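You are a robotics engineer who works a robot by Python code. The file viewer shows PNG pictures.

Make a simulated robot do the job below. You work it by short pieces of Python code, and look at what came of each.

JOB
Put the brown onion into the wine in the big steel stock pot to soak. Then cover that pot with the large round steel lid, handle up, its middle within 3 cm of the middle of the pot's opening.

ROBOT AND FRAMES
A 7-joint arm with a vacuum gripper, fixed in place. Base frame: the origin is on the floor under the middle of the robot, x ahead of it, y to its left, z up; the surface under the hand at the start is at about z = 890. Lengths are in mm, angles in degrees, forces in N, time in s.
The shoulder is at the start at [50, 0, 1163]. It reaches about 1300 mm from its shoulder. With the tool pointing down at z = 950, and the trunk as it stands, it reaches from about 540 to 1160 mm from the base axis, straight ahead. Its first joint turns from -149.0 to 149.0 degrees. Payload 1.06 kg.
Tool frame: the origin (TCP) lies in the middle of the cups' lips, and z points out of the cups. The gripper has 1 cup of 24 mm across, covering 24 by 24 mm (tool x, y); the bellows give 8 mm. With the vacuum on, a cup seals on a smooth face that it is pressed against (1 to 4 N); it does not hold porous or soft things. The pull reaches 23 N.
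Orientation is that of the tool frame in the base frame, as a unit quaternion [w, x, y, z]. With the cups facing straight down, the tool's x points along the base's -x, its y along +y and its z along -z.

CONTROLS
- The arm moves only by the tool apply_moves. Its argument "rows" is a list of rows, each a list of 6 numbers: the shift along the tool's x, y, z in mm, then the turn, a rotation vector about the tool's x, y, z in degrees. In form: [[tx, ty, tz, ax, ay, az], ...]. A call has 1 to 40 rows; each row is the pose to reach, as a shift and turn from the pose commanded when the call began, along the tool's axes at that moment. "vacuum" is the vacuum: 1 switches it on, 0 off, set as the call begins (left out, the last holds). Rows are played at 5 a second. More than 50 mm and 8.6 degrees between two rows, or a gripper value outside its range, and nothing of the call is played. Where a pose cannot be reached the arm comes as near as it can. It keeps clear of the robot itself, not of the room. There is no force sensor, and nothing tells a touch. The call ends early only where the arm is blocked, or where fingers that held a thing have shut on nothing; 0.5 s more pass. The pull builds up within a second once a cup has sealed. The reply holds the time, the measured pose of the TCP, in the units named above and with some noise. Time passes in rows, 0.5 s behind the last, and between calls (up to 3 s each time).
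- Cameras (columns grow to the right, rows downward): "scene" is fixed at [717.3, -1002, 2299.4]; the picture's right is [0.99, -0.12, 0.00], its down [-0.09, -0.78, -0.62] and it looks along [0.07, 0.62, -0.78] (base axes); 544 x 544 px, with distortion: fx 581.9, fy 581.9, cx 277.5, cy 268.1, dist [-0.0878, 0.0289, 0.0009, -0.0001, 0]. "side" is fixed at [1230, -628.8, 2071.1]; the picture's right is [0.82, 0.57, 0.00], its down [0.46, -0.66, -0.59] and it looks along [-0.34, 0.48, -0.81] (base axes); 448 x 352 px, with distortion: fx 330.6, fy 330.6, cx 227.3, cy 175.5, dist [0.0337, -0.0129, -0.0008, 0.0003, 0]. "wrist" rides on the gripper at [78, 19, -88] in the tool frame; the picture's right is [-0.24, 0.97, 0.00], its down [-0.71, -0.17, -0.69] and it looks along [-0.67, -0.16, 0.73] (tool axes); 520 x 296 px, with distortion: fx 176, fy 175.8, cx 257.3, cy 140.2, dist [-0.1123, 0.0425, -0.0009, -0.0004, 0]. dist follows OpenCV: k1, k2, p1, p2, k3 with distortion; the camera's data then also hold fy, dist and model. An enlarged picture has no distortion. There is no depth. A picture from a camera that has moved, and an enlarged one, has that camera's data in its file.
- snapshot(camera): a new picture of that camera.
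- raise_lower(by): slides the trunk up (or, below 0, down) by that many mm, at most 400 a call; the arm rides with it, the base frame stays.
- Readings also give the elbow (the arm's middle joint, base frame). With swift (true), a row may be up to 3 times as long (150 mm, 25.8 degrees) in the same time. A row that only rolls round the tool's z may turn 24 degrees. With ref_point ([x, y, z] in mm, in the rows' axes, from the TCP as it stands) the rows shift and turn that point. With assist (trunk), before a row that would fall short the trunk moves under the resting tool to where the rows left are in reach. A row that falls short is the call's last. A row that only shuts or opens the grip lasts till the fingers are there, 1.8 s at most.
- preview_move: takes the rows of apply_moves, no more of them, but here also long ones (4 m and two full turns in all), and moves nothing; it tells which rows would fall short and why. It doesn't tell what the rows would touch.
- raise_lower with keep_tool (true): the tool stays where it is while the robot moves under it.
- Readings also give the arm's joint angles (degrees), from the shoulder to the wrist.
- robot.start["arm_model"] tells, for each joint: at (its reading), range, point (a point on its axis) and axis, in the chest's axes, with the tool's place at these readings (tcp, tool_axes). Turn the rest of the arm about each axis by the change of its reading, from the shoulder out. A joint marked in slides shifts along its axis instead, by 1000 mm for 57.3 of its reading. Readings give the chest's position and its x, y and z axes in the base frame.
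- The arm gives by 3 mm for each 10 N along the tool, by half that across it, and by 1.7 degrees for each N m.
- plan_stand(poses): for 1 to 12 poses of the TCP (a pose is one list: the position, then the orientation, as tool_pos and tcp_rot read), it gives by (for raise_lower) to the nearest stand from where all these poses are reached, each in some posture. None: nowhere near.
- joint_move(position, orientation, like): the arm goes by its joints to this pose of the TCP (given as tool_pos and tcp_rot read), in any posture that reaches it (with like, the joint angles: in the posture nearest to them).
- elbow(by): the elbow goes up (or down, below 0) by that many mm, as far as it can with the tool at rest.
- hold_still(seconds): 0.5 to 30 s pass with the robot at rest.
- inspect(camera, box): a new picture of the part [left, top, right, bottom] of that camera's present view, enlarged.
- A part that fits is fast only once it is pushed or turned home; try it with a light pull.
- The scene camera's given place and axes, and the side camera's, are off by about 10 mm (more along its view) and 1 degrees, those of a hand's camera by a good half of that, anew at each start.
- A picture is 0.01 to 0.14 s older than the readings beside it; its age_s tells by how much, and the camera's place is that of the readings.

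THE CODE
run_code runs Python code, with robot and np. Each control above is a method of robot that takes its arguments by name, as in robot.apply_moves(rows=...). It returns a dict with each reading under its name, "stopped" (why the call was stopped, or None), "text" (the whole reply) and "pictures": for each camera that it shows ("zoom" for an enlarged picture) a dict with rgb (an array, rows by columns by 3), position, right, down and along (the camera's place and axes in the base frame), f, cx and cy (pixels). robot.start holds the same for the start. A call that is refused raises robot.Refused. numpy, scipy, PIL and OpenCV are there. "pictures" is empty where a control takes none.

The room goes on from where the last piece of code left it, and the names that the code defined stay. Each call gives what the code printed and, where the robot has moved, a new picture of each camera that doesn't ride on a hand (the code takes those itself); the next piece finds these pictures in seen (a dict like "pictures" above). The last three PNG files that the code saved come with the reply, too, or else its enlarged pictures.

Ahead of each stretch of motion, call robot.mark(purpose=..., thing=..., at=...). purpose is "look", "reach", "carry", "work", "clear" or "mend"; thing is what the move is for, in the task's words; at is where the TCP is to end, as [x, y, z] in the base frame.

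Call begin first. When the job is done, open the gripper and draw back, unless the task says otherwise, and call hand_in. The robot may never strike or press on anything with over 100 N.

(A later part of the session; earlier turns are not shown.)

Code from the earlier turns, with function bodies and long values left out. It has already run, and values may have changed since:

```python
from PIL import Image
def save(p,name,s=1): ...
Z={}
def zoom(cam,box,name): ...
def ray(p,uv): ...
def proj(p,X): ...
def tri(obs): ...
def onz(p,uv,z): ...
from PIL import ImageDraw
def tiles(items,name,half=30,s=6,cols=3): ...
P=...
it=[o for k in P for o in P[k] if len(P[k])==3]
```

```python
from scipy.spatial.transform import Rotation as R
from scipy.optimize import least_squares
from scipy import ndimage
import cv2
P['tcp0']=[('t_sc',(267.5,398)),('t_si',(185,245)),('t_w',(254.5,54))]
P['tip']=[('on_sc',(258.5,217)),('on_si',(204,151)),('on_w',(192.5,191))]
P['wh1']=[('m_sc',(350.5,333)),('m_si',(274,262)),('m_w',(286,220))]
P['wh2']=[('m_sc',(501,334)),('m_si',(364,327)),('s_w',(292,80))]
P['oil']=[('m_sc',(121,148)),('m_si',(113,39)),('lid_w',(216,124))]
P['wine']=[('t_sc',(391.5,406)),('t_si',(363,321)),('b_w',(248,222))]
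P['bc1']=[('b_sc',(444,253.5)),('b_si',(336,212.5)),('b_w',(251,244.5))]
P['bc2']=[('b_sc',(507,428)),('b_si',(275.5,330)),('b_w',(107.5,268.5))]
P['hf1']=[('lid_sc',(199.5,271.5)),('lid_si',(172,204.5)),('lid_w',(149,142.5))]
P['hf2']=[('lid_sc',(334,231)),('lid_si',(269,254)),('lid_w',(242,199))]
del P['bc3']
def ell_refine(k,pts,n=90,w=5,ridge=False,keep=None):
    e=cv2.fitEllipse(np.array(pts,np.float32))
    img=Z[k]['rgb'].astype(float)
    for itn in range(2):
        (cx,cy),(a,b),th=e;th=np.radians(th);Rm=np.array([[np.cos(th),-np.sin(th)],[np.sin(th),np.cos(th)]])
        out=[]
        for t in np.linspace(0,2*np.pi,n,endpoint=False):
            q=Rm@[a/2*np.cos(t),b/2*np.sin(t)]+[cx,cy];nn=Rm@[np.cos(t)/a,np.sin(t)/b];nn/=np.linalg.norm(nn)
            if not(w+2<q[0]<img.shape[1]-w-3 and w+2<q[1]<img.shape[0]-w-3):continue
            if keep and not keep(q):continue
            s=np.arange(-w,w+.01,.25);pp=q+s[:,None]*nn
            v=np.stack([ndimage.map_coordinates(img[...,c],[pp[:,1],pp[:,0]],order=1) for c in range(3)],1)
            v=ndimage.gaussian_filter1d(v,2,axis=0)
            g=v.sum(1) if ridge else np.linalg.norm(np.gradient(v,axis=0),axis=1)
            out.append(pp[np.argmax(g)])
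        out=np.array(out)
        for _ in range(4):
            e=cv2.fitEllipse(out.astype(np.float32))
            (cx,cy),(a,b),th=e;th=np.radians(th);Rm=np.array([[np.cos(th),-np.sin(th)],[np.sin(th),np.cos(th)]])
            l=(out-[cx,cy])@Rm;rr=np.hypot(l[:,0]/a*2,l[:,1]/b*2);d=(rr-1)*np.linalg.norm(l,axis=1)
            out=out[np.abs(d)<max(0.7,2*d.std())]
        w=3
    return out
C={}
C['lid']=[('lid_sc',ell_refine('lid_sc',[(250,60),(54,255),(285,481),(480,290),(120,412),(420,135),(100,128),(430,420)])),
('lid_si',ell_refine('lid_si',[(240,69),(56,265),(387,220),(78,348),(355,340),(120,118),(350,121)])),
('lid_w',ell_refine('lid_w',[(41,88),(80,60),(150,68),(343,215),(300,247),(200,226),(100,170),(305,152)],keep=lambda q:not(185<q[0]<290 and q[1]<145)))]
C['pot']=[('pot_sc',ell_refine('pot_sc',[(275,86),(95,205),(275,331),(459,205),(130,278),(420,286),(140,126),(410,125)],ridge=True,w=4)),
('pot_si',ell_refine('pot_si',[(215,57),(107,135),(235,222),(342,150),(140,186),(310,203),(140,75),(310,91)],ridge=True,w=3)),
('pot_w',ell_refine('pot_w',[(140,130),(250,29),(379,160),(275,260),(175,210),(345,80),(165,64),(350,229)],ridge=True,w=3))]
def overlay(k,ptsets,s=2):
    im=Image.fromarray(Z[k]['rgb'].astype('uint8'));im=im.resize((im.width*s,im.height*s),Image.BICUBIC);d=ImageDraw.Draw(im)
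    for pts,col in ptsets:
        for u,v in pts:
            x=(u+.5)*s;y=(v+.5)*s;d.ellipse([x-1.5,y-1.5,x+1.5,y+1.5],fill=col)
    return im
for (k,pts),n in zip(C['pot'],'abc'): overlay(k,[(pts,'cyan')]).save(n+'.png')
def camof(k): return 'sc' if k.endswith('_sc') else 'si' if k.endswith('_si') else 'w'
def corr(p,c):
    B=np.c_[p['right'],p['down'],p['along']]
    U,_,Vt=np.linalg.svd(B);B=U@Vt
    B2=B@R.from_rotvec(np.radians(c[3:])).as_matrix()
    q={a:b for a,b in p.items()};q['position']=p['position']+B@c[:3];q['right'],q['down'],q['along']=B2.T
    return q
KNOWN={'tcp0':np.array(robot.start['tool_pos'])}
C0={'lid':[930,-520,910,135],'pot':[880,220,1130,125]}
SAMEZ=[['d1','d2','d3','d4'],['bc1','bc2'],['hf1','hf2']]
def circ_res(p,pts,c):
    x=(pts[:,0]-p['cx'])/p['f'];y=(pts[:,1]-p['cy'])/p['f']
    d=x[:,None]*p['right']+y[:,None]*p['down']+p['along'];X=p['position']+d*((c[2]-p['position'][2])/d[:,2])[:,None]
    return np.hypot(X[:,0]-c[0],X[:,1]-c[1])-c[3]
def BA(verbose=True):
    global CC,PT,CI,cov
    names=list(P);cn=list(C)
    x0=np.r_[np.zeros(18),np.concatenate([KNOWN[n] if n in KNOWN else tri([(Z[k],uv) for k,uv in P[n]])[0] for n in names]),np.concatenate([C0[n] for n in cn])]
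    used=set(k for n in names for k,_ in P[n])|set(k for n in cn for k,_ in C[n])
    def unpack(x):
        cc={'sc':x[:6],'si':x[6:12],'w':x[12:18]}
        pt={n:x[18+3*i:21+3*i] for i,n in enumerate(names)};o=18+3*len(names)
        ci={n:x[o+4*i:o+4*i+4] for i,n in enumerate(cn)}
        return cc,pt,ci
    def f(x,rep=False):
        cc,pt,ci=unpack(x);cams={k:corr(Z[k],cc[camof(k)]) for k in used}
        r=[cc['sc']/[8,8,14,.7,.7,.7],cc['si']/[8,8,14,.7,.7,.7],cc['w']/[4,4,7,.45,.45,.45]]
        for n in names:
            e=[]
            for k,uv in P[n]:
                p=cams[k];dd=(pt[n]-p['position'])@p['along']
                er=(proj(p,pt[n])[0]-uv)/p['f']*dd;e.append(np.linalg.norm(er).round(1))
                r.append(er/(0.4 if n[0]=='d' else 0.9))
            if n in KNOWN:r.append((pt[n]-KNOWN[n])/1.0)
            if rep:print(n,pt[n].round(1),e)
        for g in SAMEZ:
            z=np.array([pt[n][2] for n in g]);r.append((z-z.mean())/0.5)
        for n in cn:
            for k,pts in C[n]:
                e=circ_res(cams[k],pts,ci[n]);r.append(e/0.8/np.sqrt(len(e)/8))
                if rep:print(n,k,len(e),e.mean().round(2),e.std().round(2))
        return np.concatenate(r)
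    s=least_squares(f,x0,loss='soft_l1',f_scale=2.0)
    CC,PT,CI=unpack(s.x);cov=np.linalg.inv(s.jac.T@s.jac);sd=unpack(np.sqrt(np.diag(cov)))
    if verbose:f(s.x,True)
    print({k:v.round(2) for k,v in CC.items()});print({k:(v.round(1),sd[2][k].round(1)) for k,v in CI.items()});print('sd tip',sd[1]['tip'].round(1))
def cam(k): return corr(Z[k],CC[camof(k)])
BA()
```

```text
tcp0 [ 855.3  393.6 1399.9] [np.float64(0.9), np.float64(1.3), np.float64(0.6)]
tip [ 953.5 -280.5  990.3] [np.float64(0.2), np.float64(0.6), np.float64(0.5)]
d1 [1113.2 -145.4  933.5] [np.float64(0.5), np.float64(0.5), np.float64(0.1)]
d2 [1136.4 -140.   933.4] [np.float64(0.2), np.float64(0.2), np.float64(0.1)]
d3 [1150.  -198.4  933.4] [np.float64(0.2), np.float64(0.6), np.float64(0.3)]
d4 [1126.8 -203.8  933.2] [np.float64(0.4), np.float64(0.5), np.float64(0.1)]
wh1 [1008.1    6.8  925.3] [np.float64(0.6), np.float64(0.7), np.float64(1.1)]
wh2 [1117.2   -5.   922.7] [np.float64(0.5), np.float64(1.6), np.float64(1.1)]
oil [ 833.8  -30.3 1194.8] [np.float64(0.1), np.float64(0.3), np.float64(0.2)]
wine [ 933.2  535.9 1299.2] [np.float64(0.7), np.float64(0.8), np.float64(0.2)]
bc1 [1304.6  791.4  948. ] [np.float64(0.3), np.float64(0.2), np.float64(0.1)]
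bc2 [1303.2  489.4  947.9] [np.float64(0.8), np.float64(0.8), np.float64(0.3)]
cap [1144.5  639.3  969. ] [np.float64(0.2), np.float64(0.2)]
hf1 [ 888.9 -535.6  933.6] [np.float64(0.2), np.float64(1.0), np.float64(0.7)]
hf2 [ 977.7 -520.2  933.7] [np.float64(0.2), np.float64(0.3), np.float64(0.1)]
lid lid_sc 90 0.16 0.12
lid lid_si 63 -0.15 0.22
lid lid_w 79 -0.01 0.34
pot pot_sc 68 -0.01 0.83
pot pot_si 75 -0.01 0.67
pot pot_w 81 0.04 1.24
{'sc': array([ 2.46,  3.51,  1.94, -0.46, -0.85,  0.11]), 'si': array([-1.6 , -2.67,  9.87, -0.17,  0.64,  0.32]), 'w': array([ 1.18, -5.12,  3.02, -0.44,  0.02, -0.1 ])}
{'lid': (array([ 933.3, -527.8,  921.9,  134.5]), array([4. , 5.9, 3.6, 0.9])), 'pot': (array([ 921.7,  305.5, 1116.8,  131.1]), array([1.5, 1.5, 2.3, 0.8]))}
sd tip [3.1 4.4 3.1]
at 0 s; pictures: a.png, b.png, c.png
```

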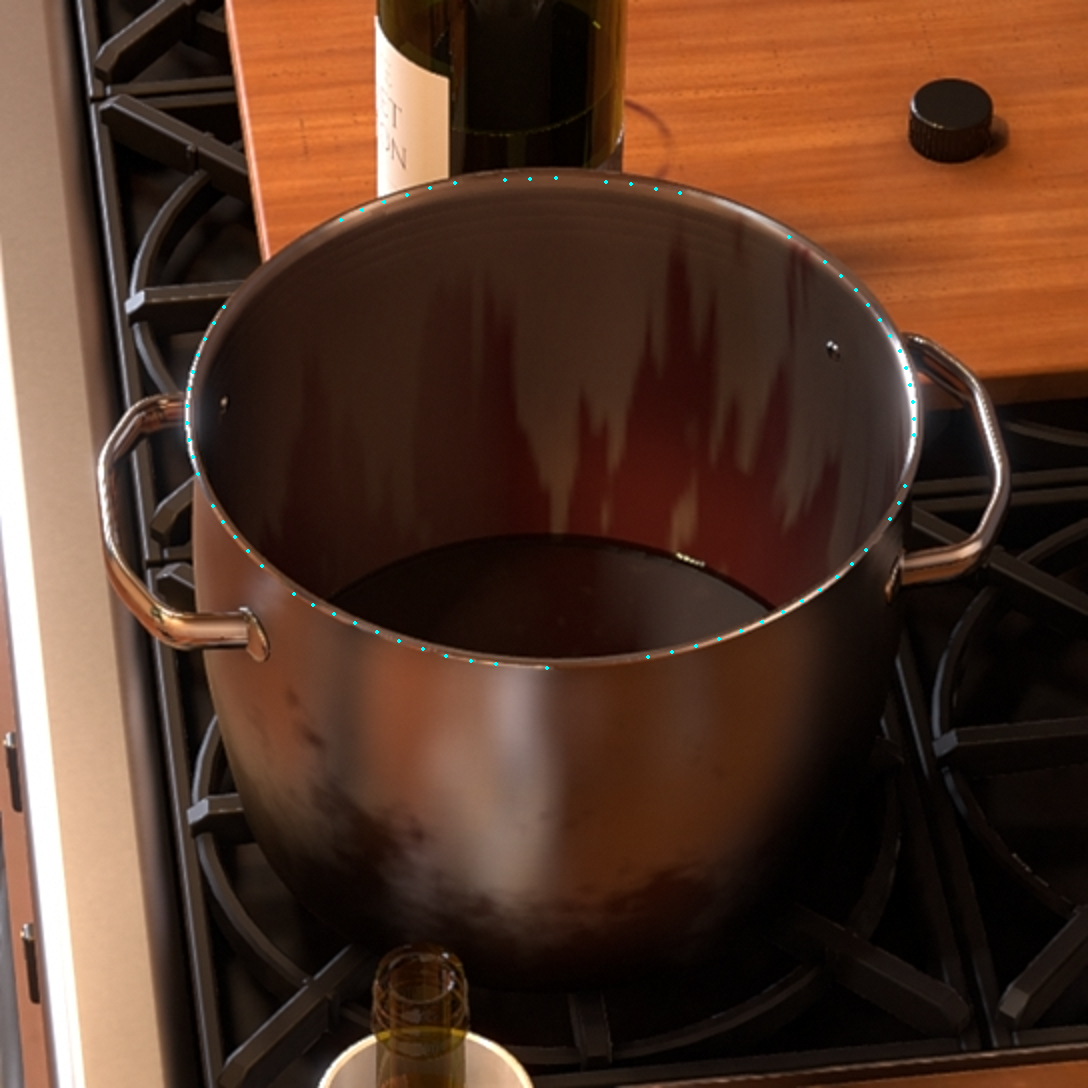

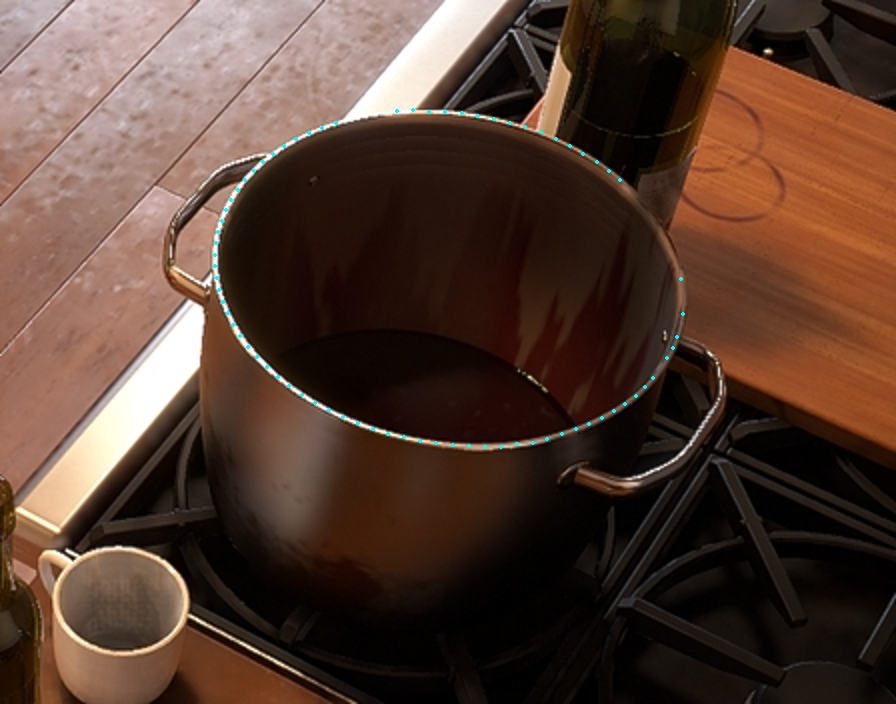

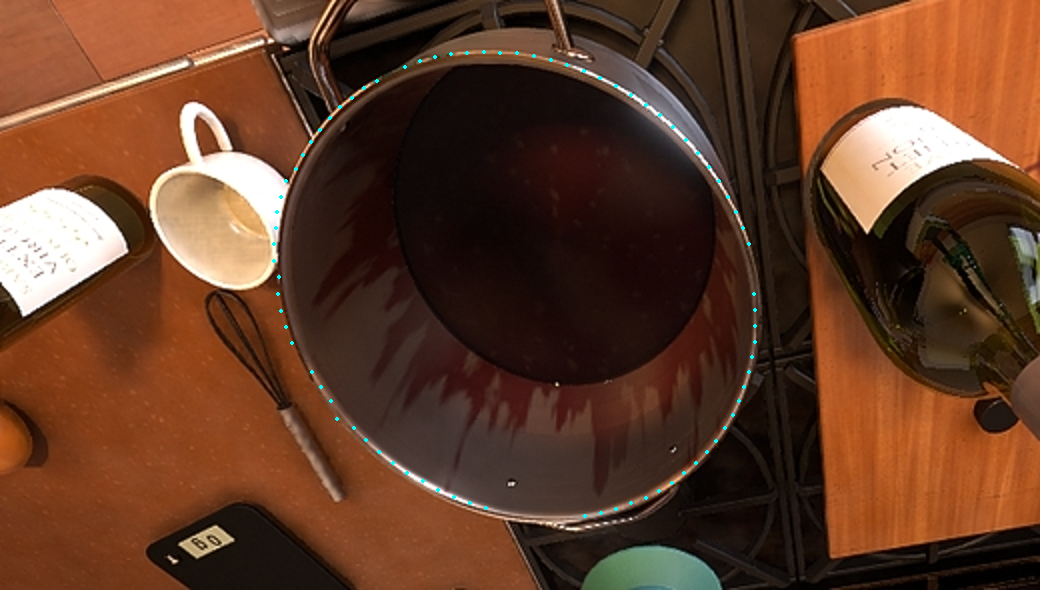

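```python
ON={'on_sc':ell_refine('on_sc',[(267,160),(157,268),(270,380),(377,270),(190,345),(345,192),(190,192),(347,346)],w=4),
'on_si':ell_refine('on_si',[(222,117),(162,182),(222,245),(283,180),(180,227),(266,136),(180,136),(266,226)],w=4),
'on_w':ell_refine('on_w',[(255,98),(189,147),(282,215),(342,170),(325,128),(205,115),(325,205),(235,205)],w=4,keep=lambda q:not(q[0]<235 and q[1]>160))}
def fit_onion():
    cams={k:cam(k) for k in ON};rays={k:np.array([ray(cams[k],uv)[1] for uv in ON[k]]) for k in ON}
    def f(x):
        c=x[:3];a,b=x[3:5];ax=PT['tip']-c;ax/=np.linalg.norm(ax)
        S=(np.eye(3)-np.outer(ax,ax))/a+np.outer(ax,ax)/b;r=[]
        for k in ON:
            o=S@(cams[k]['position']-c);d=rays[k]@S;d/=np.linalg.norm(d,axis=1)[:,None]
            r.append((np.linalg.norm(np.cross(d,o),axis=1)-1)*a)
        return np.concatenate(r)
    s=least_squares(f,[961,-273,945,36,33]);c=s.x[:3];ax=PT['tip']-c
    print('onion',s.x.round(1),'axis',(ax/np.linalg.norm(ax)).round(3),np.linalg.norm(ax).round(1),'rms',s.fun.std().round(2))
    return s.x
onx=fit_onion()
# wine level
wl={'pot_sc':[(167,298),(210,276),(270,267),(330,277),(387,304)],'pot_si':[(140,177),(185,164),(230,172),(287,213)],'pot_w':[(198,100),(215,155),(285,192),(340,163),(357,120),(210,55)]}
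def f(x): return np.concatenate([circ_res(cam(k),np.array(v,float),[*CI['pot'][:2],*x]) for k,v in wl.items()])
s=least_squares(f,[970,125]);print('wine',s.x,s.fun.round(1))
def T(obs): return tri([(cam(k),uv) for k,uv in obs])
print('board bottom',T([('b_sc',(505,439.5)),('b_si',(272.5,335.5))]))
# handle bar centre line
for z in (950,955,960,965):
    a=np.r_[PT['hf1'][:2]*.75+PT['hf2'][:2]*.25,z];b=np.r_[PT['hf1'][:2]*.25+PT['hf2'][:2]*.75,z]
    print(z,[proj(cam(k),[a,b]).round(1).tolist() for k in ('lid_sc','lid_si','lid_w')])
pts=lambda z:[np.r_[PT['hf1'][:2]*(1-t)+PT['hf2'][:2]*t,z] for t in np.linspace(0,1,11)]
overlay('lid_w',[(proj(cam('lid_w'),pts(z)),c) for z,c in((950,'red'),(960,'cyan'),(970,'yellow'))],s=3).save('a.png')
zoom('scene',[120,0,320,160],'arm_sc')
zoom('side',[170,0,340,100],'arm_si')
```

```text
onion [ 961.3 -274.3  943.2   37.2   33. ] axis [-0.161 -0.128  0.979] 48.1 rms 0.44
wine [942.93901748 118.65499833] [-1.2  0.6  1.  -0.1  2.6 -3.2 -1.1 -3.   1.3 -2.   2.8  3.5  0.3  1.7
 -3.3]
board bottom (array([1304. ,  490.3,  932.5]), [0.2, 0.2])
950 [[[235.5, 251.7], [303.1, 231.6]], [[193.6, 212.3], [242.3, 237.1]], [[159.5, 165.1], [207.6, 193.6]]]
955 [[[236.1, 248.8], [303.9, 228.6]], [[192.6, 210.8], [241.5, 235.7]], [[155.1, 167.5], [203.7, 196.1]]]
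960 [[[236.7, 245.9], [304.7, 225.7]], [[191.6, 209.3], [240.7, 234.3]], [[150.7, 170.0], [199.8, 198.6]]]
965 [[[237.3, 243.0], [305.6, 222.7]], [[190.6, 207.8], [239.8, 232.9]], [[146.2, 172.5], [195.8, 201.1]]]
arm_sc (544, 544, 3) {'position': array([  717.3, -1002. ,  2299.4]), 'right': array([ 0.9929, -0.1188,  0.    ]), 'down': array([-0.093 , -0.7766, -0.6231]), 'along': array([ 0.0741,  0.6187, -0.7821]), 'f': 1545.7, 'cx': 428.7, 'cy': 768.0, 'age_s': 0.052}
arm_si (352, 448, 3) {'position': array([1230. , -628.8, 2071.1]), 'right': array([0.82  , 0.5723, 0.    ]), 'down': array([ 0.4639, -0.6647, -0.5856]), 'along': array([-0.3351,  0.4802, -0.8106]), 'f': 875.7, 'cx': 151.2, 'cy': 466.8, 'age_s': 0.044}
at 0 s; pictures: a.png, arm_sc.png, arm_si.png
```

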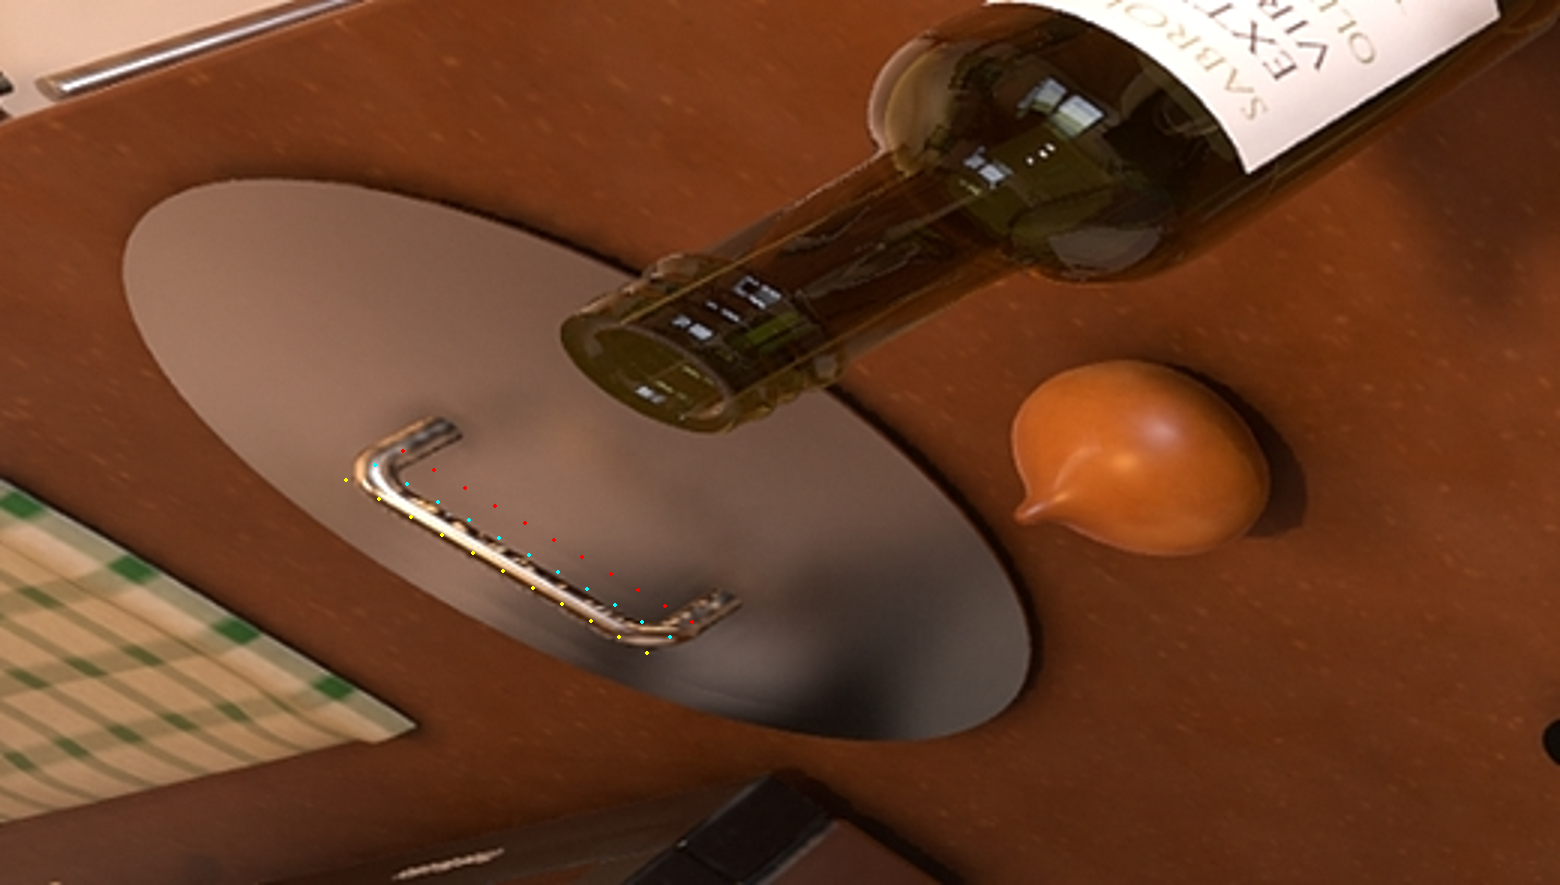

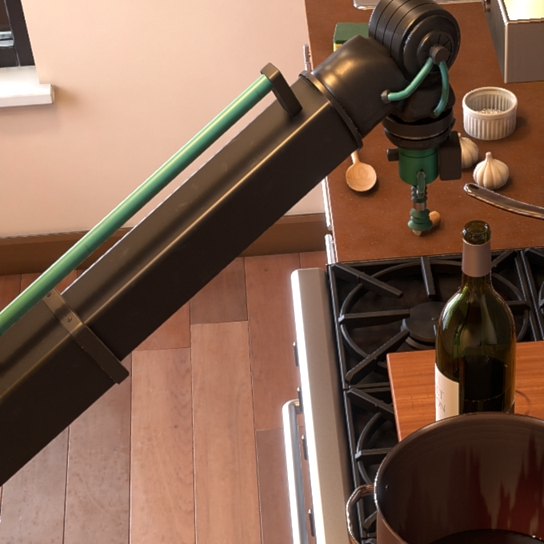

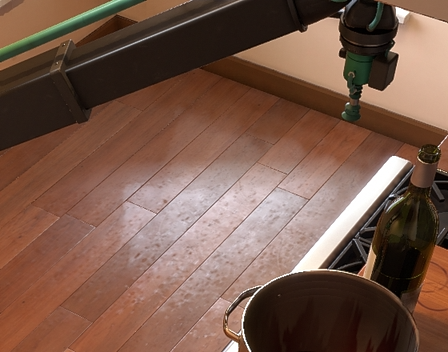

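```python
from scipy.interpolate import CubicSpline, PchipInterpolator
def Rq(q): return R.from_quat([q[1],q[2],q[3],q[0]])
RD=R.from_matrix(np.diag([-1.,1,-1]))
def lean(th,ph,yaw=0):
    ph=np.radians(ph);return R.from_rotvec(np.radians(th)*np.array([-np.sin(ph),np.cos(ph),0]))*R.from_euler('z',yaw,degrees=True)*RD
def bez(ctrl,n=400):
    from math import comb
    c=np.array(ctrl,float);m=len(c)-1;t=np.linspace(0,1,n)[:,None]
    return sum(comb(m,i)*t**i*(1-t)**(m-i)*c[i] for i in range(m+1))
def timed(pts,vmax=46,acc=12,dec=None):
    dec=dec or acc
    s=np.r_[0,np.cumsum(np.linalg.norm(np.diff(pts,axis=0),axis=1))];L=s[-1]
    ss=np.linspace(0,L,2001);sm=(ss[1:]+ss[:-1])/2
    v=np.minimum(vmax,np.minimum(np.sqrt(2*acc*sm),np.sqrt(2*dec*(L-sm))))
    t=np.r_[0,np.cumsum(np.diff(ss)/v)];n=int(np.ceil(t[-1]))
    sk=np.interp(np.linspace(0,t[-1],n+1)[1:],t,ss)
    return np.stack([np.interp(sk,s,pts[:,i]) for i in range(3)],1),sk/L
def sm(x,a=0,b=1):
    x=np.clip((x-a)/(b-a),0,1);return x*x*(3-2*x)
def torows(ps,Rs,base):
    p0,R0=base
    return [np.r_[R0.inv().apply(p-p0),np.degrees((R0.inv()*Rr).as_rotvec())].round(3).tolist() for p,Rr in zip(ps,Rs)]
SH=np.array([50,0,1163.])
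OBS={'oil':[(np.r_[PT['oil'][:2],z],31 if z<1125 else 16) for z in range(930,1190,10)],'wine':[(np.r_[PT['wine'][:2],z],42 if z<1200 else 17) for z in range(960,1295,10)],
'rim':[(np.r_[CI['pot'][:2]+131*np.array([np.cos(a),np.sin(a)]),1117],4) for a in np.linspace(0,6.28,60)]}
def check(ps,Rs,extra=None):
    for p,Rr in zip(ps,Rs):
        z=Rr.apply([0,0,1]);W=p-193*z;f=W-SH;L=np.linalg.norm(f);f/=L
        body=[(W-f*d,50) for d in range(0,500,15)]+[(p-z*d,55 if d>60 else 14) for d in range(0,193,12)]
        if extra: body+=extra(p,Rr)
        B=np.array([b for b,_ in body]);Br=np.array([r for _,r in body])
        cl={k:int(min((np.linalg.norm(B-o,axis=1)-Br-r).min() for o,r in v)) for k,v in OBS.items()}
        print(p.round(0),'pitch %.1f L %.0f'%(np.degrees(np.arccos(f@z)),L),cl)
print('hood corner',[ (y,(lambda o,d:o+d*(y-o[1])/d[1])(*ray(cam('t_sc'),(453,89))).round()) for y in (100,130,160)])
def onion_spot(onx,n):
    c=onx[:3];a,b=onx[3:5];ax=PT['tip']-c;ax/=np.linalg.norm(ax)
    M=(np.eye(3)-np.outer(ax,ax))*a*a+np.outer(ax,ax)*b*b
    return c+M@n/np.sqrt(n@M@n),np.degrees(np.arccos(n@ax))
Rg=lean(31,38);ng=-Rg.apply([0,0,1]);spot,ang=onion_spot(onx,ng);print(spot,ang)
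pre=spot+40*ng
cmd=(np.array(robot.start['tool_pos']),Rq(robot.start['tcp_rot']))
ps,u=timed(bez([cmd[0],[900,100,1340],[990,-260,1290],pre+[5,-5,110],pre]))
rv0=(cmd[1]*RD.inv()).as_rotvec();rvg=(Rg*RD.inv()).as_rotvec()
Rs=[R.from_rotvec(rv0*(1-sm(x,0,.3))+rvg*[sm(x,.35,1.0),sm(x,.5,1.0),0])*RD for x in u]
check(ps,Rs)
rows=torows(ps,Rs,cmd)
print(robot.preview_move(rows=rows)['text'])
```

```text
hood corner [(100, array([ 893.,  100., 1702.])), (130, array([ 898.,  130., 1686.])), (160, array([ 902.,  160., 1669.]))]
[ 978.33798869 -260.97683564  971.08480718] 42.857000105014855
[ 856.  387. 1398.] pitch 115.1 L 990 {'oil': 398, 'wine': 168, 'rim': 264}
[ 859.  370. 1395.] pitch 115.1 L 984 {'oil': 389, 'wine': 178, 'rim': 262}
[ 863.  343. 1389.] pitch 115.0 L 976 {'oil': 375, 'wine': 195, 'rim': 261}
[ 870.  304. 1382.] pitch 114.9 L 966 {'oil': 354, 'wine': 218, 'rim': 258}
[ 877.  262. 1373.] pitch 114.7 L 956 {'oil': 323, 'wine': 248, 'rim': 247}
[ 885.  219. 1365.] pitch 114.5 L 949 {'oil': 284, 'wine': 280, 'rim': 232}
[ 894.  177. 1355.] pitch 114.1 L 944 {'oil': 248, 'wine': 314, 'rim': 220}
[ 902.  135. 1346.] pitch 113.5 L 941 {'oil': 213, 'wine': 349, 'rim': 214}
[ 911.   93. 1335.] pitch 112.8 L 940 {'oil': 182, 'wine': 386, 'rim': 214}
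[ 920.   51. 1323.] pitch 112.1 L 941 {'oil': 155, 'wine': 423, 'rim': 222}
[ 929.   10. 1310.] pitch 111.2 L 943 {'oil': 136, 'wine': 459, 'rim': 235}
[ 939.  -30. 1295.] pitch 110.1 L 947 {'oil': 125, 'wine': 492, 'rim': 253}
[ 948.  -70. 1278.] pitch 110.0 L 956 {'oil': 125, 'wine': 523, 'rim': 274}
[ 957. -109. 1259.] pitch 110.4 L 968 {'oil': 135, 'wine': 553, 'rim': 289}
[ 966. -145. 1236.] pitch 111.3 L 983 {'oil': 135, 'wine': 572, 'rim': 304}
[ 975. -179. 1208.] pitch 112.1 L 999 {'oil': 116, 'wine': 582, 'rim': 319}
[ 983. -208. 1176.] pitch 112.7 L 1014 {'oil': 97, 'wine': 590, 'rim': 315}
[ 990. -230. 1139.] pitch 113.0 L 1027 {'oil': 78, 'wine': 595, 'rim': 307}
[ 994. -244. 1097.] pitch 112.9 L 1036 {'oil': 62, 'wine': 596, 'rim': 296}
[ 995. -249. 1058.] pitch 112.2 L 1040 {'oil': 50, 'wine': 595, 'rim': 287}
[ 995. -249. 1029.] pitch 111.4 L 1041 {'oil': 46, 'wine': 594, 'rim': 281}
[ 995. -249. 1012.] pitch 110.7 L 1040 {'oil': 42, 'wine': 594, 'rim': 277}
[ 995. -248. 1005.] pitch 110.4 L 1040 {'oil': 40, 'wine': 594, 'rim': 276}
would fall short: row 6, 7, 8, 9, 10, 11, 12, 13, 14, 15, 16, 17, 18, 19, 20, 21, 22, 23 (row 6: the arm would meet the robot's body; short by 34.0 mm and 0.0 degrees; no clear posture reaches the last pose from here; it does with the tool turned by [10.0, -11.0, -1.0] degrees about the base axes; with assist the robot looks for a place from which the rows are in reach)
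at 0 s; pictures: scene, side
```

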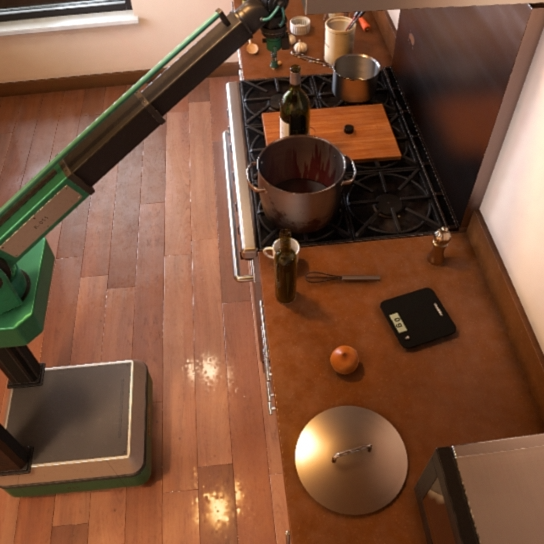

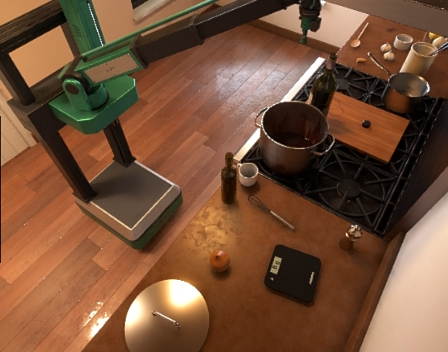

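```python
YG=-60
Rg=lean(31,38,YG)
Rs=[R.from_rotvec(rv0*(1-sm(x,0,.3))+rvg*[sm(x,.35,1.0),sm(x,.5,1.0),0])*R.from_euler('z',YG*(1-(1-x)**1.5),degrees=True)*RD for x in u]
rows=torows(ps,Rs,cmd)
print(robot.preview_move(rows=rows+torows([spot-8*ng],[Rg],cmd))['text'])
camb=lambda p,Rr:[(p+Rr.apply([78,19,-88]),30)]
check(ps[-6:].tolist()and np.r_[ps[-4:],[spot-8*ng]],Rs[-4:]+[Rg],camb)
print(max(np.degrees((a.inv()*b).magnitude()) for a,b in zip(Rs,Rs[1:])))
```

```text
every row is in reach
[ 995. -249. 1058.] pitch 112.2 L 1040 {'oil': 50, 'wine': 595, 'rim': 287}
[ 995. -249. 1029.] pitch 111.4 L 1041 {'oil': 46, 'wine': 594, 'rim': 281}
[ 995. -249. 1012.] pitch 110.7 L 1040 {'oil': 42, 'wine': 594, 'rim': 277}
[ 995. -248. 1005.] pitch 110.4 L 1040 {'oil': 40, 'wine': 594, 'rim': 276}
[ 975. -264.  964.] pitch 107.9 L 1024 {'oil': 45, 'wine': 607, 'rim': 287}
4.938626845234785
at 0 s; pictures: scene, side
```

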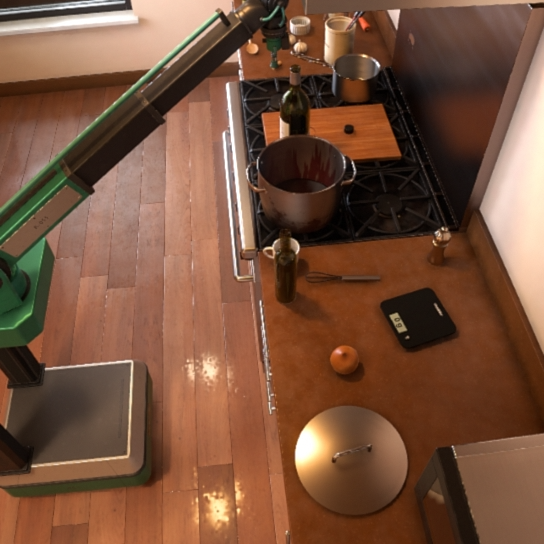

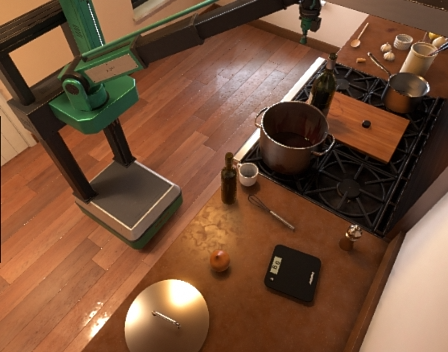

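```python
robot.mark(purpose='reach',thing='brown onion',at=spot.round(1).tolist())
def go(ps,Rs,**kw):
    global cmd,last
    rows=torows(ps,Rs,cmd)
    last=robot.apply_moves(rows=rows,**kw)
    cmd=(np.array(ps[-1],float),Rs[-1])
    print(last['text']);print('stopped',last['stopped'])
    print('err',(np.array(last['tool_pos'])-cmd[0]).round(1),np.degrees((Rq(last['tcp_rot'])*cmd[1].inv()).as_rotvec()).round(2))
    return last
r1=go(ps,Rs,vacuum=0)
def zat(camn,X,half,name):
    p=robot.start['pictures'][camn];p=corr(p,CC['sc' if camn=='scene' else 'si']);u,v=proj(p,X)[0]
    H,W=p['rgb'].shape[:2];hx=half*W/H
    return zoom(camn,[int(max(0,u-hx)),int(max(0,v-half)),int(min(W,u+hx)),int(min(H,v+half))],name)
def zoom(cam,box,name):
    r=robot.inspect(camera=cam,box=box);p=r['pictures']['zoom'];Z[name]=p;save(p,name+'.png',2);return p
zat('scene',(pre+spot)/2,45,'g1_sc');zat('side',(pre+spot)/2,30,'g1_si');zoom('wrist',[0,0,520,296],'g1_w')
for k in('g1_sc','g1_si','g1_w'):print(k,proj(cam(k),[r1['tool_pos'],PT['tip']]).round(1).tolist())
```

```text
t: 5.1
tool_pos: [992.0, -247.1, 1006.2]
tcp_rot: [-0.1, 0.48, 0.835, -0.248]
joint angles: [10.3, 90.5, 15.0, 17.0, -24.3, -110.4, 45.0]
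elbow: [971.4, -166.9, 1172.1]
joints allow a turn about the tool's z of: [120.0, -40.0]
trunk travel left (down, up): [-658.0, 52.0]
chest position: [-0.7, -0.3, 1162.2]
chest axes: [[1.0, 0.0, 0.0], [0.0, 1.0, 0.0], [0.0, 0.0, 1.0]]
stopped None
err [-2.6  1.2  0.8] [0.01 0.05 0.21]
g1_sc [[284.2, 235.9], [206.9, 331.5]]
g1_si [[243.9, 159.7], [156.2, 180.0]]
g1_w [[255.6, 141.2], [222.2, 123.2]]
at 5 s; pictures: scene, side, g1_sc.png, g1_si.png, g1_w.png
```

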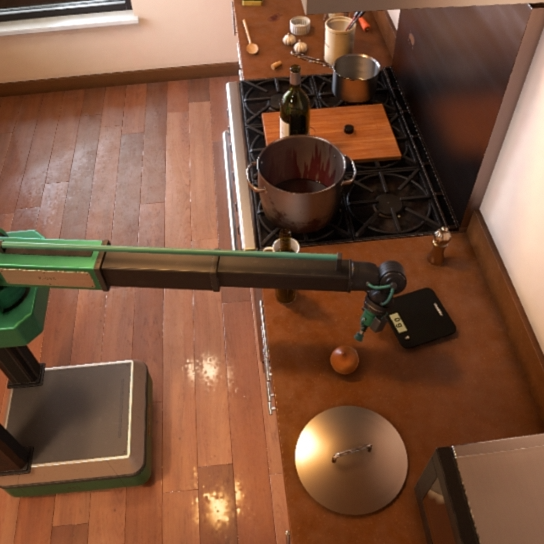

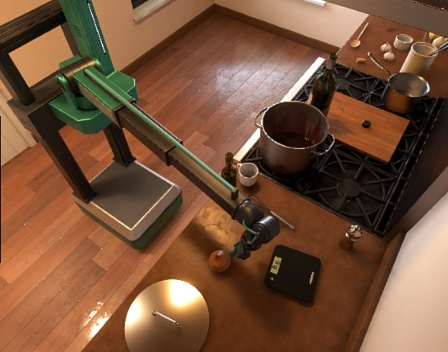

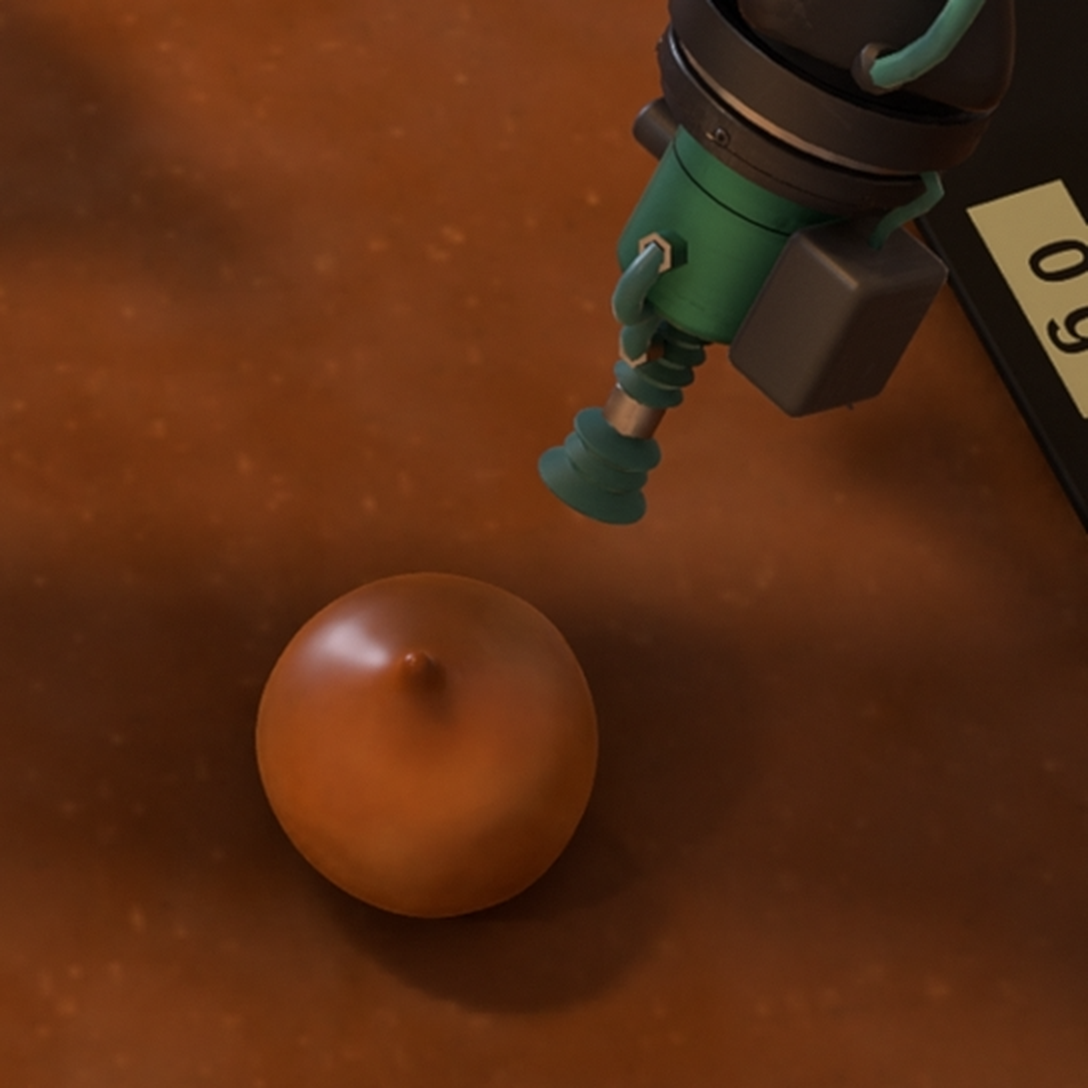

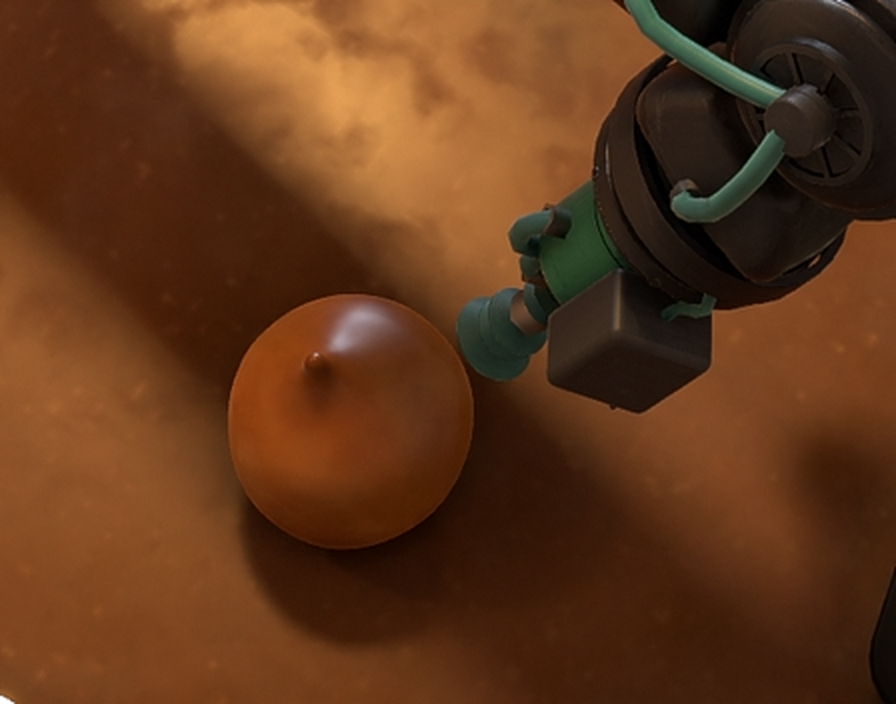

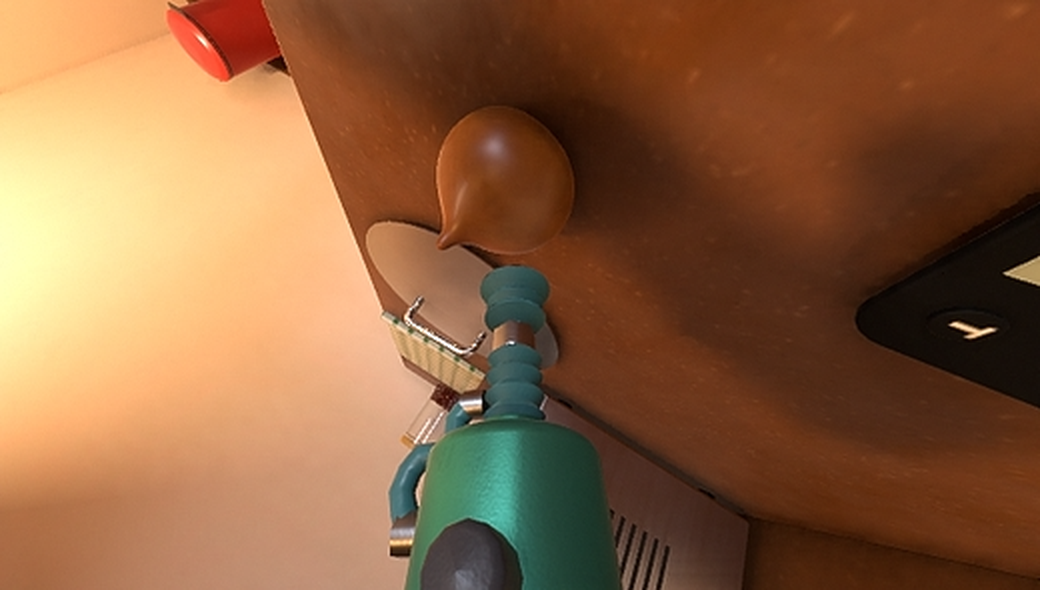

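```python
zoom('wrist',[150,40,360,160],'g2_w')
zoom('wrist',[160,100,300,190],'g3_w')
print(Z['g1_w']['position'],Z['g2_w']['position'],Z['g3_w']['position'])
tiles([('g1_sc',(296,242)),('g1_si',(246.3,169.3))],'a.png',half=40,s=6,cols=2)
am=robot.start['arm_model']
def fk(q,chest):
    T=np.eye(4)
    for i in range(7):
        d=q[i]-am['at'][i];a=np.array(am['axis'][i]);a/=np.linalg.norm(a);pt=np.array(am['point'][i]);M=np.eye(4)
        if am['slides'][i]:M[:3,3]=a*d*1000/57.3
        else:
            Rm=R.from_rotvec(a*np.radians(d)).as_matrix();M[:3,:3]=Rm;M[:3,3]=pt-Rm@pt
        T=T@M
    return (T@np.r_[am['tcp'],1])[:3]+chest
print(fk(r1['joint angles'],r1['chest position']))
```

```text
[1002.1 -145.6 1066.4] [1002.1 -145.6 1066.4] [1002.1 -145.6 1066.4]
[ 992.88464076 -247.63672772 1005.95353656]
at 5 s; pictures: g2_w.png, g3_w.png, a.png
```

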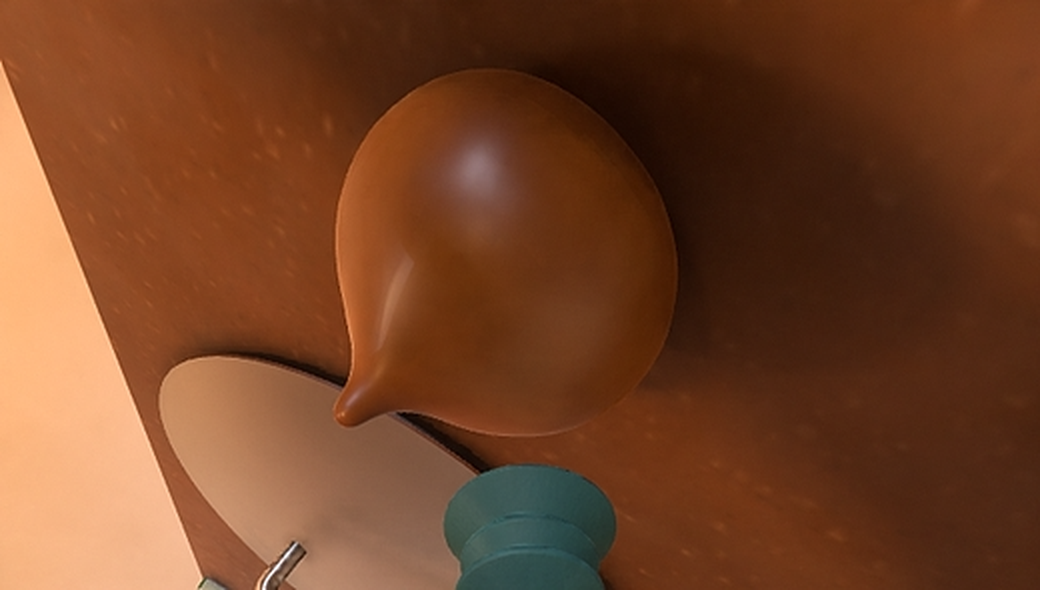

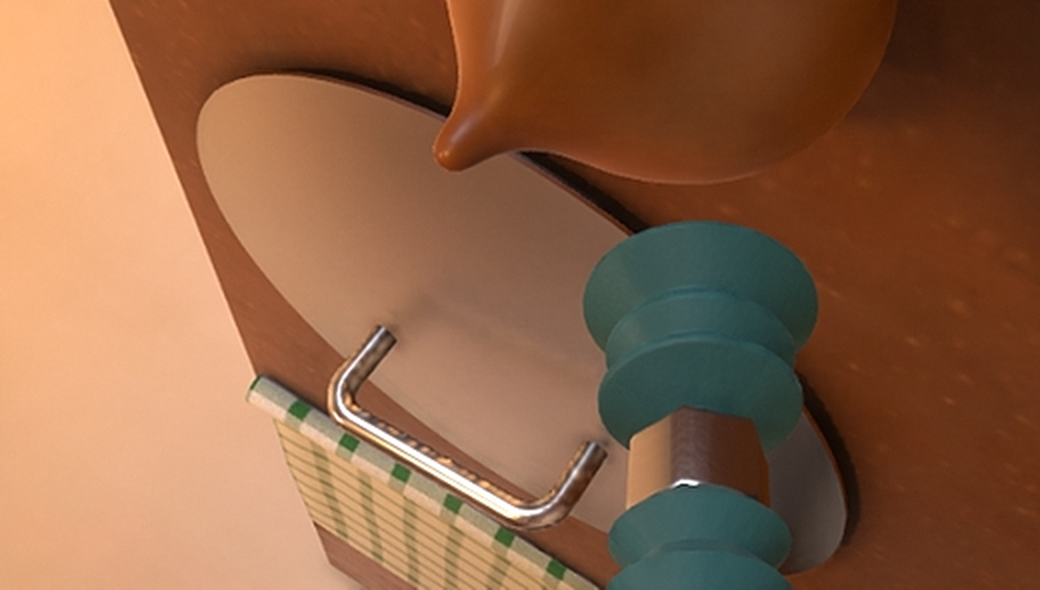

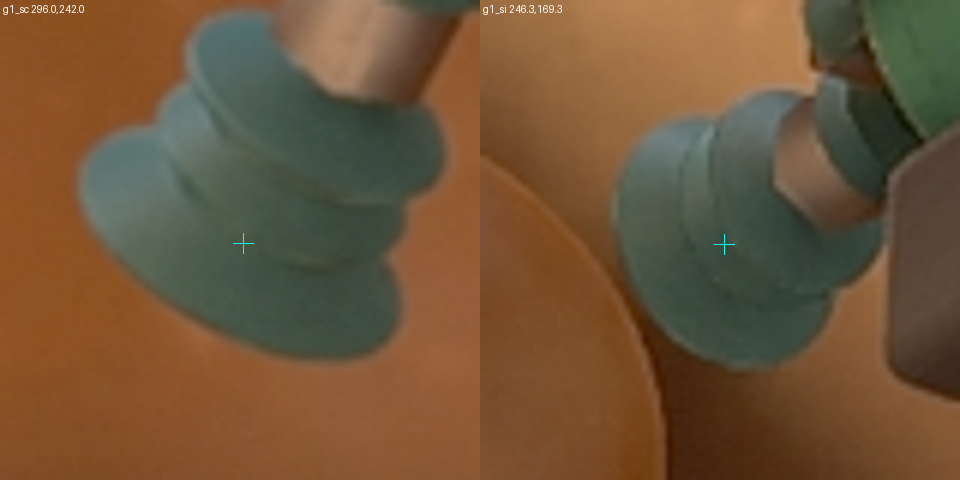

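```python
h=lambda u,v:(u/2-.25,v/2-.25)
KNOWN['tcp1']=np.array(r1['tool_pos'])
P['tcp1']=[('g1_sc',(295.7,242.2)),('g1_si',(246.3,169.2)),('g3_w',h(700,299))]
P['tip']=P['tip'][:3]+[('g3_w',h(446,158))]
P['hf1']=P['hf1'][:3]+[('g3_w',h(387,333))]
P['hf2']=P['hf2'][:3]+[('g3_w',h(595,448))]
C['lid']=C['lid'][:3]+[('g3_w',np.array([h(197,135),h(215,90),h(280,75),h(350,86),h(420,110),h(560,180),h(620,226),h(830,460),h(845,520),h(825,565),h(215,205)]))]
BA()
ON['g2_w']=ell_refine('g2_w',[h(490,68),h(336,240),h(677,270),h(530,435),h(380,120),h(620,135),h(635,385)],w=4,keep=lambda q:not(q[0]<245 and q[1]>125))
onx=fit_onion()
# local fit of the upper shoulder
spot,ang=onion_spot(onx,ng);print(spot,ang)
ring=lambda p,Rr,r=12:[p+Rr.apply([r*np.cos(a),r*np.sin(a),0]) for a in np.linspace(0,6.28,30)]
def sil(k,onx):
    c=onx[:3];a,b=onx[3:5];ax=PT['tip']-c;ax/=np.linalg.norm(ax)
    S=(np.eye(3)-np.outer(ax,ax))/a+np.outer(ax,ax)/b;o=S@(cam(k)['position']-c);d=np.linalg.norm(o);e=o/d
    e1=np.cross(e,[1,0,0]);e1/=np.linalg.norm(e1);e2=np.cross(e,e1)
    return proj(cam(k),[c+np.linalg.solve(S,e/d+np.sqrt(1-1/d**2)*(e1*np.cos(t)+e2*np.sin(t))) for t in np.linspace(0,6.28,60)])
for k,n in zip(('g2_w','g1_sc'),'ab'):overlay(k,[(sil(k,onx),'cyan'),(proj(cam(k),ring(spot-2*ng,Rg)),'yellow')]).save(n+'.png')
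```

```text
tcp0 [ 854.2  393.5 1399.7] [np.float64(0.9), np.float64(1.6), np.float64(0.3)]
tip [ 950.7 -277.6  992.3] [np.float64(0.3), np.float64(0.5), np.float64(0.7), np.float64(0.7)]
d1 [1109.3 -143.1  935.2] [np.float64(0.5), np.float64(0.5), np.float64(0.1)]
d2 [1132.4 -137.7  935.1] [np.float64(0.2), np.float64(0.2), np.float64(0.1)]
d3 [1145.9 -195.9  935.1] [np.float64(0.2), np.float64(0.6), np.float64(0.3)]
d4 [1122.8 -201.2  934.9] [np.float64(0.4), np.float64(0.5), np.float64(0.1)]
wh1 [1004.7    8.4  927.2] [np.float64(0.6), np.float64(0.7), np.float64(1.0)]
wh2 [1113.3   -3.4  924.5] [np.float64(0.5), np.float64(1.6), np.float64(1.1)]
oil [ 831.9  -28.5 1196. ] [np.float64(0.1), np.float64(0.2), np.float64(0.2)]
wine [ 931.2  535.3 1299.2] [np.float64(0.7), np.float64(0.9), np.float64(0.3)]
bc1 [1300.2  789.6  948.8] [np.float64(0.3), np.float64(0.2), np.float64(0.1)]
bc2 [1298.7  488.9  948.8] [np.float64(0.8), np.float64(0.7), np.float64(0.2)]
cap [1140.9  638.1  970.2] [np.float64(0.3), np.float64(0.3)]
hf1 [ 886.  -531.4  936. ] [np.float64(0.2), np.float64(1.0), np.float64(0.7), np.float64(0.0)]
hf2 [ 974.2 -516.1  936. ] [np.float64(0.2), np.float64(0.2), np.float64(0.3), np.float64(0.5)]
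tcp1 [ 992.9 -247.4 1006.4] [np.float64(0.5), np.float64(0.4), np.float64(0.3)]
lid lid_sc 90 0.12 0.12
lid lid_si 63 -0.13 0.22
lid lid_w 79 0.01 0.28
lid g3_w 11 0.08 1.06
pot pot_sc 68 -0.06 0.87
pot pot_si 75 0.02 0.69
pot pot_w 81 0.07 1.27
{'sc': array([ 2.41,  1.08,  9.46, -0.47, -0.94,  0.2 ]), 'si': array([-0.92, -4.5 , 16.17, -0.1 ,  0.58,  0.39]), 'w': array([ 0.79, -5.91,  2.36, -0.31, -0.01, -0.13])}
{'lid': (array([ 930. , -523.6,  924.3,  133.8]), array([1. , 1.2, 1.1, 0.3])), 'pot': (array([ 919.2,  305.8, 1117.9,  130.5]), array([1. , 1. , 1.1, 0.3]))}
sd tip [1.  1.1 1.2]
onion [ 958.2 -271.5  945.5   37.    32.5] axis [-0.157 -0.128  0.979] 47.8 rms 0.5
[ 975.25398126 -258.14613806  972.87703983] 42.650882016431
at 5 s; pictures: a.png, b.png
```

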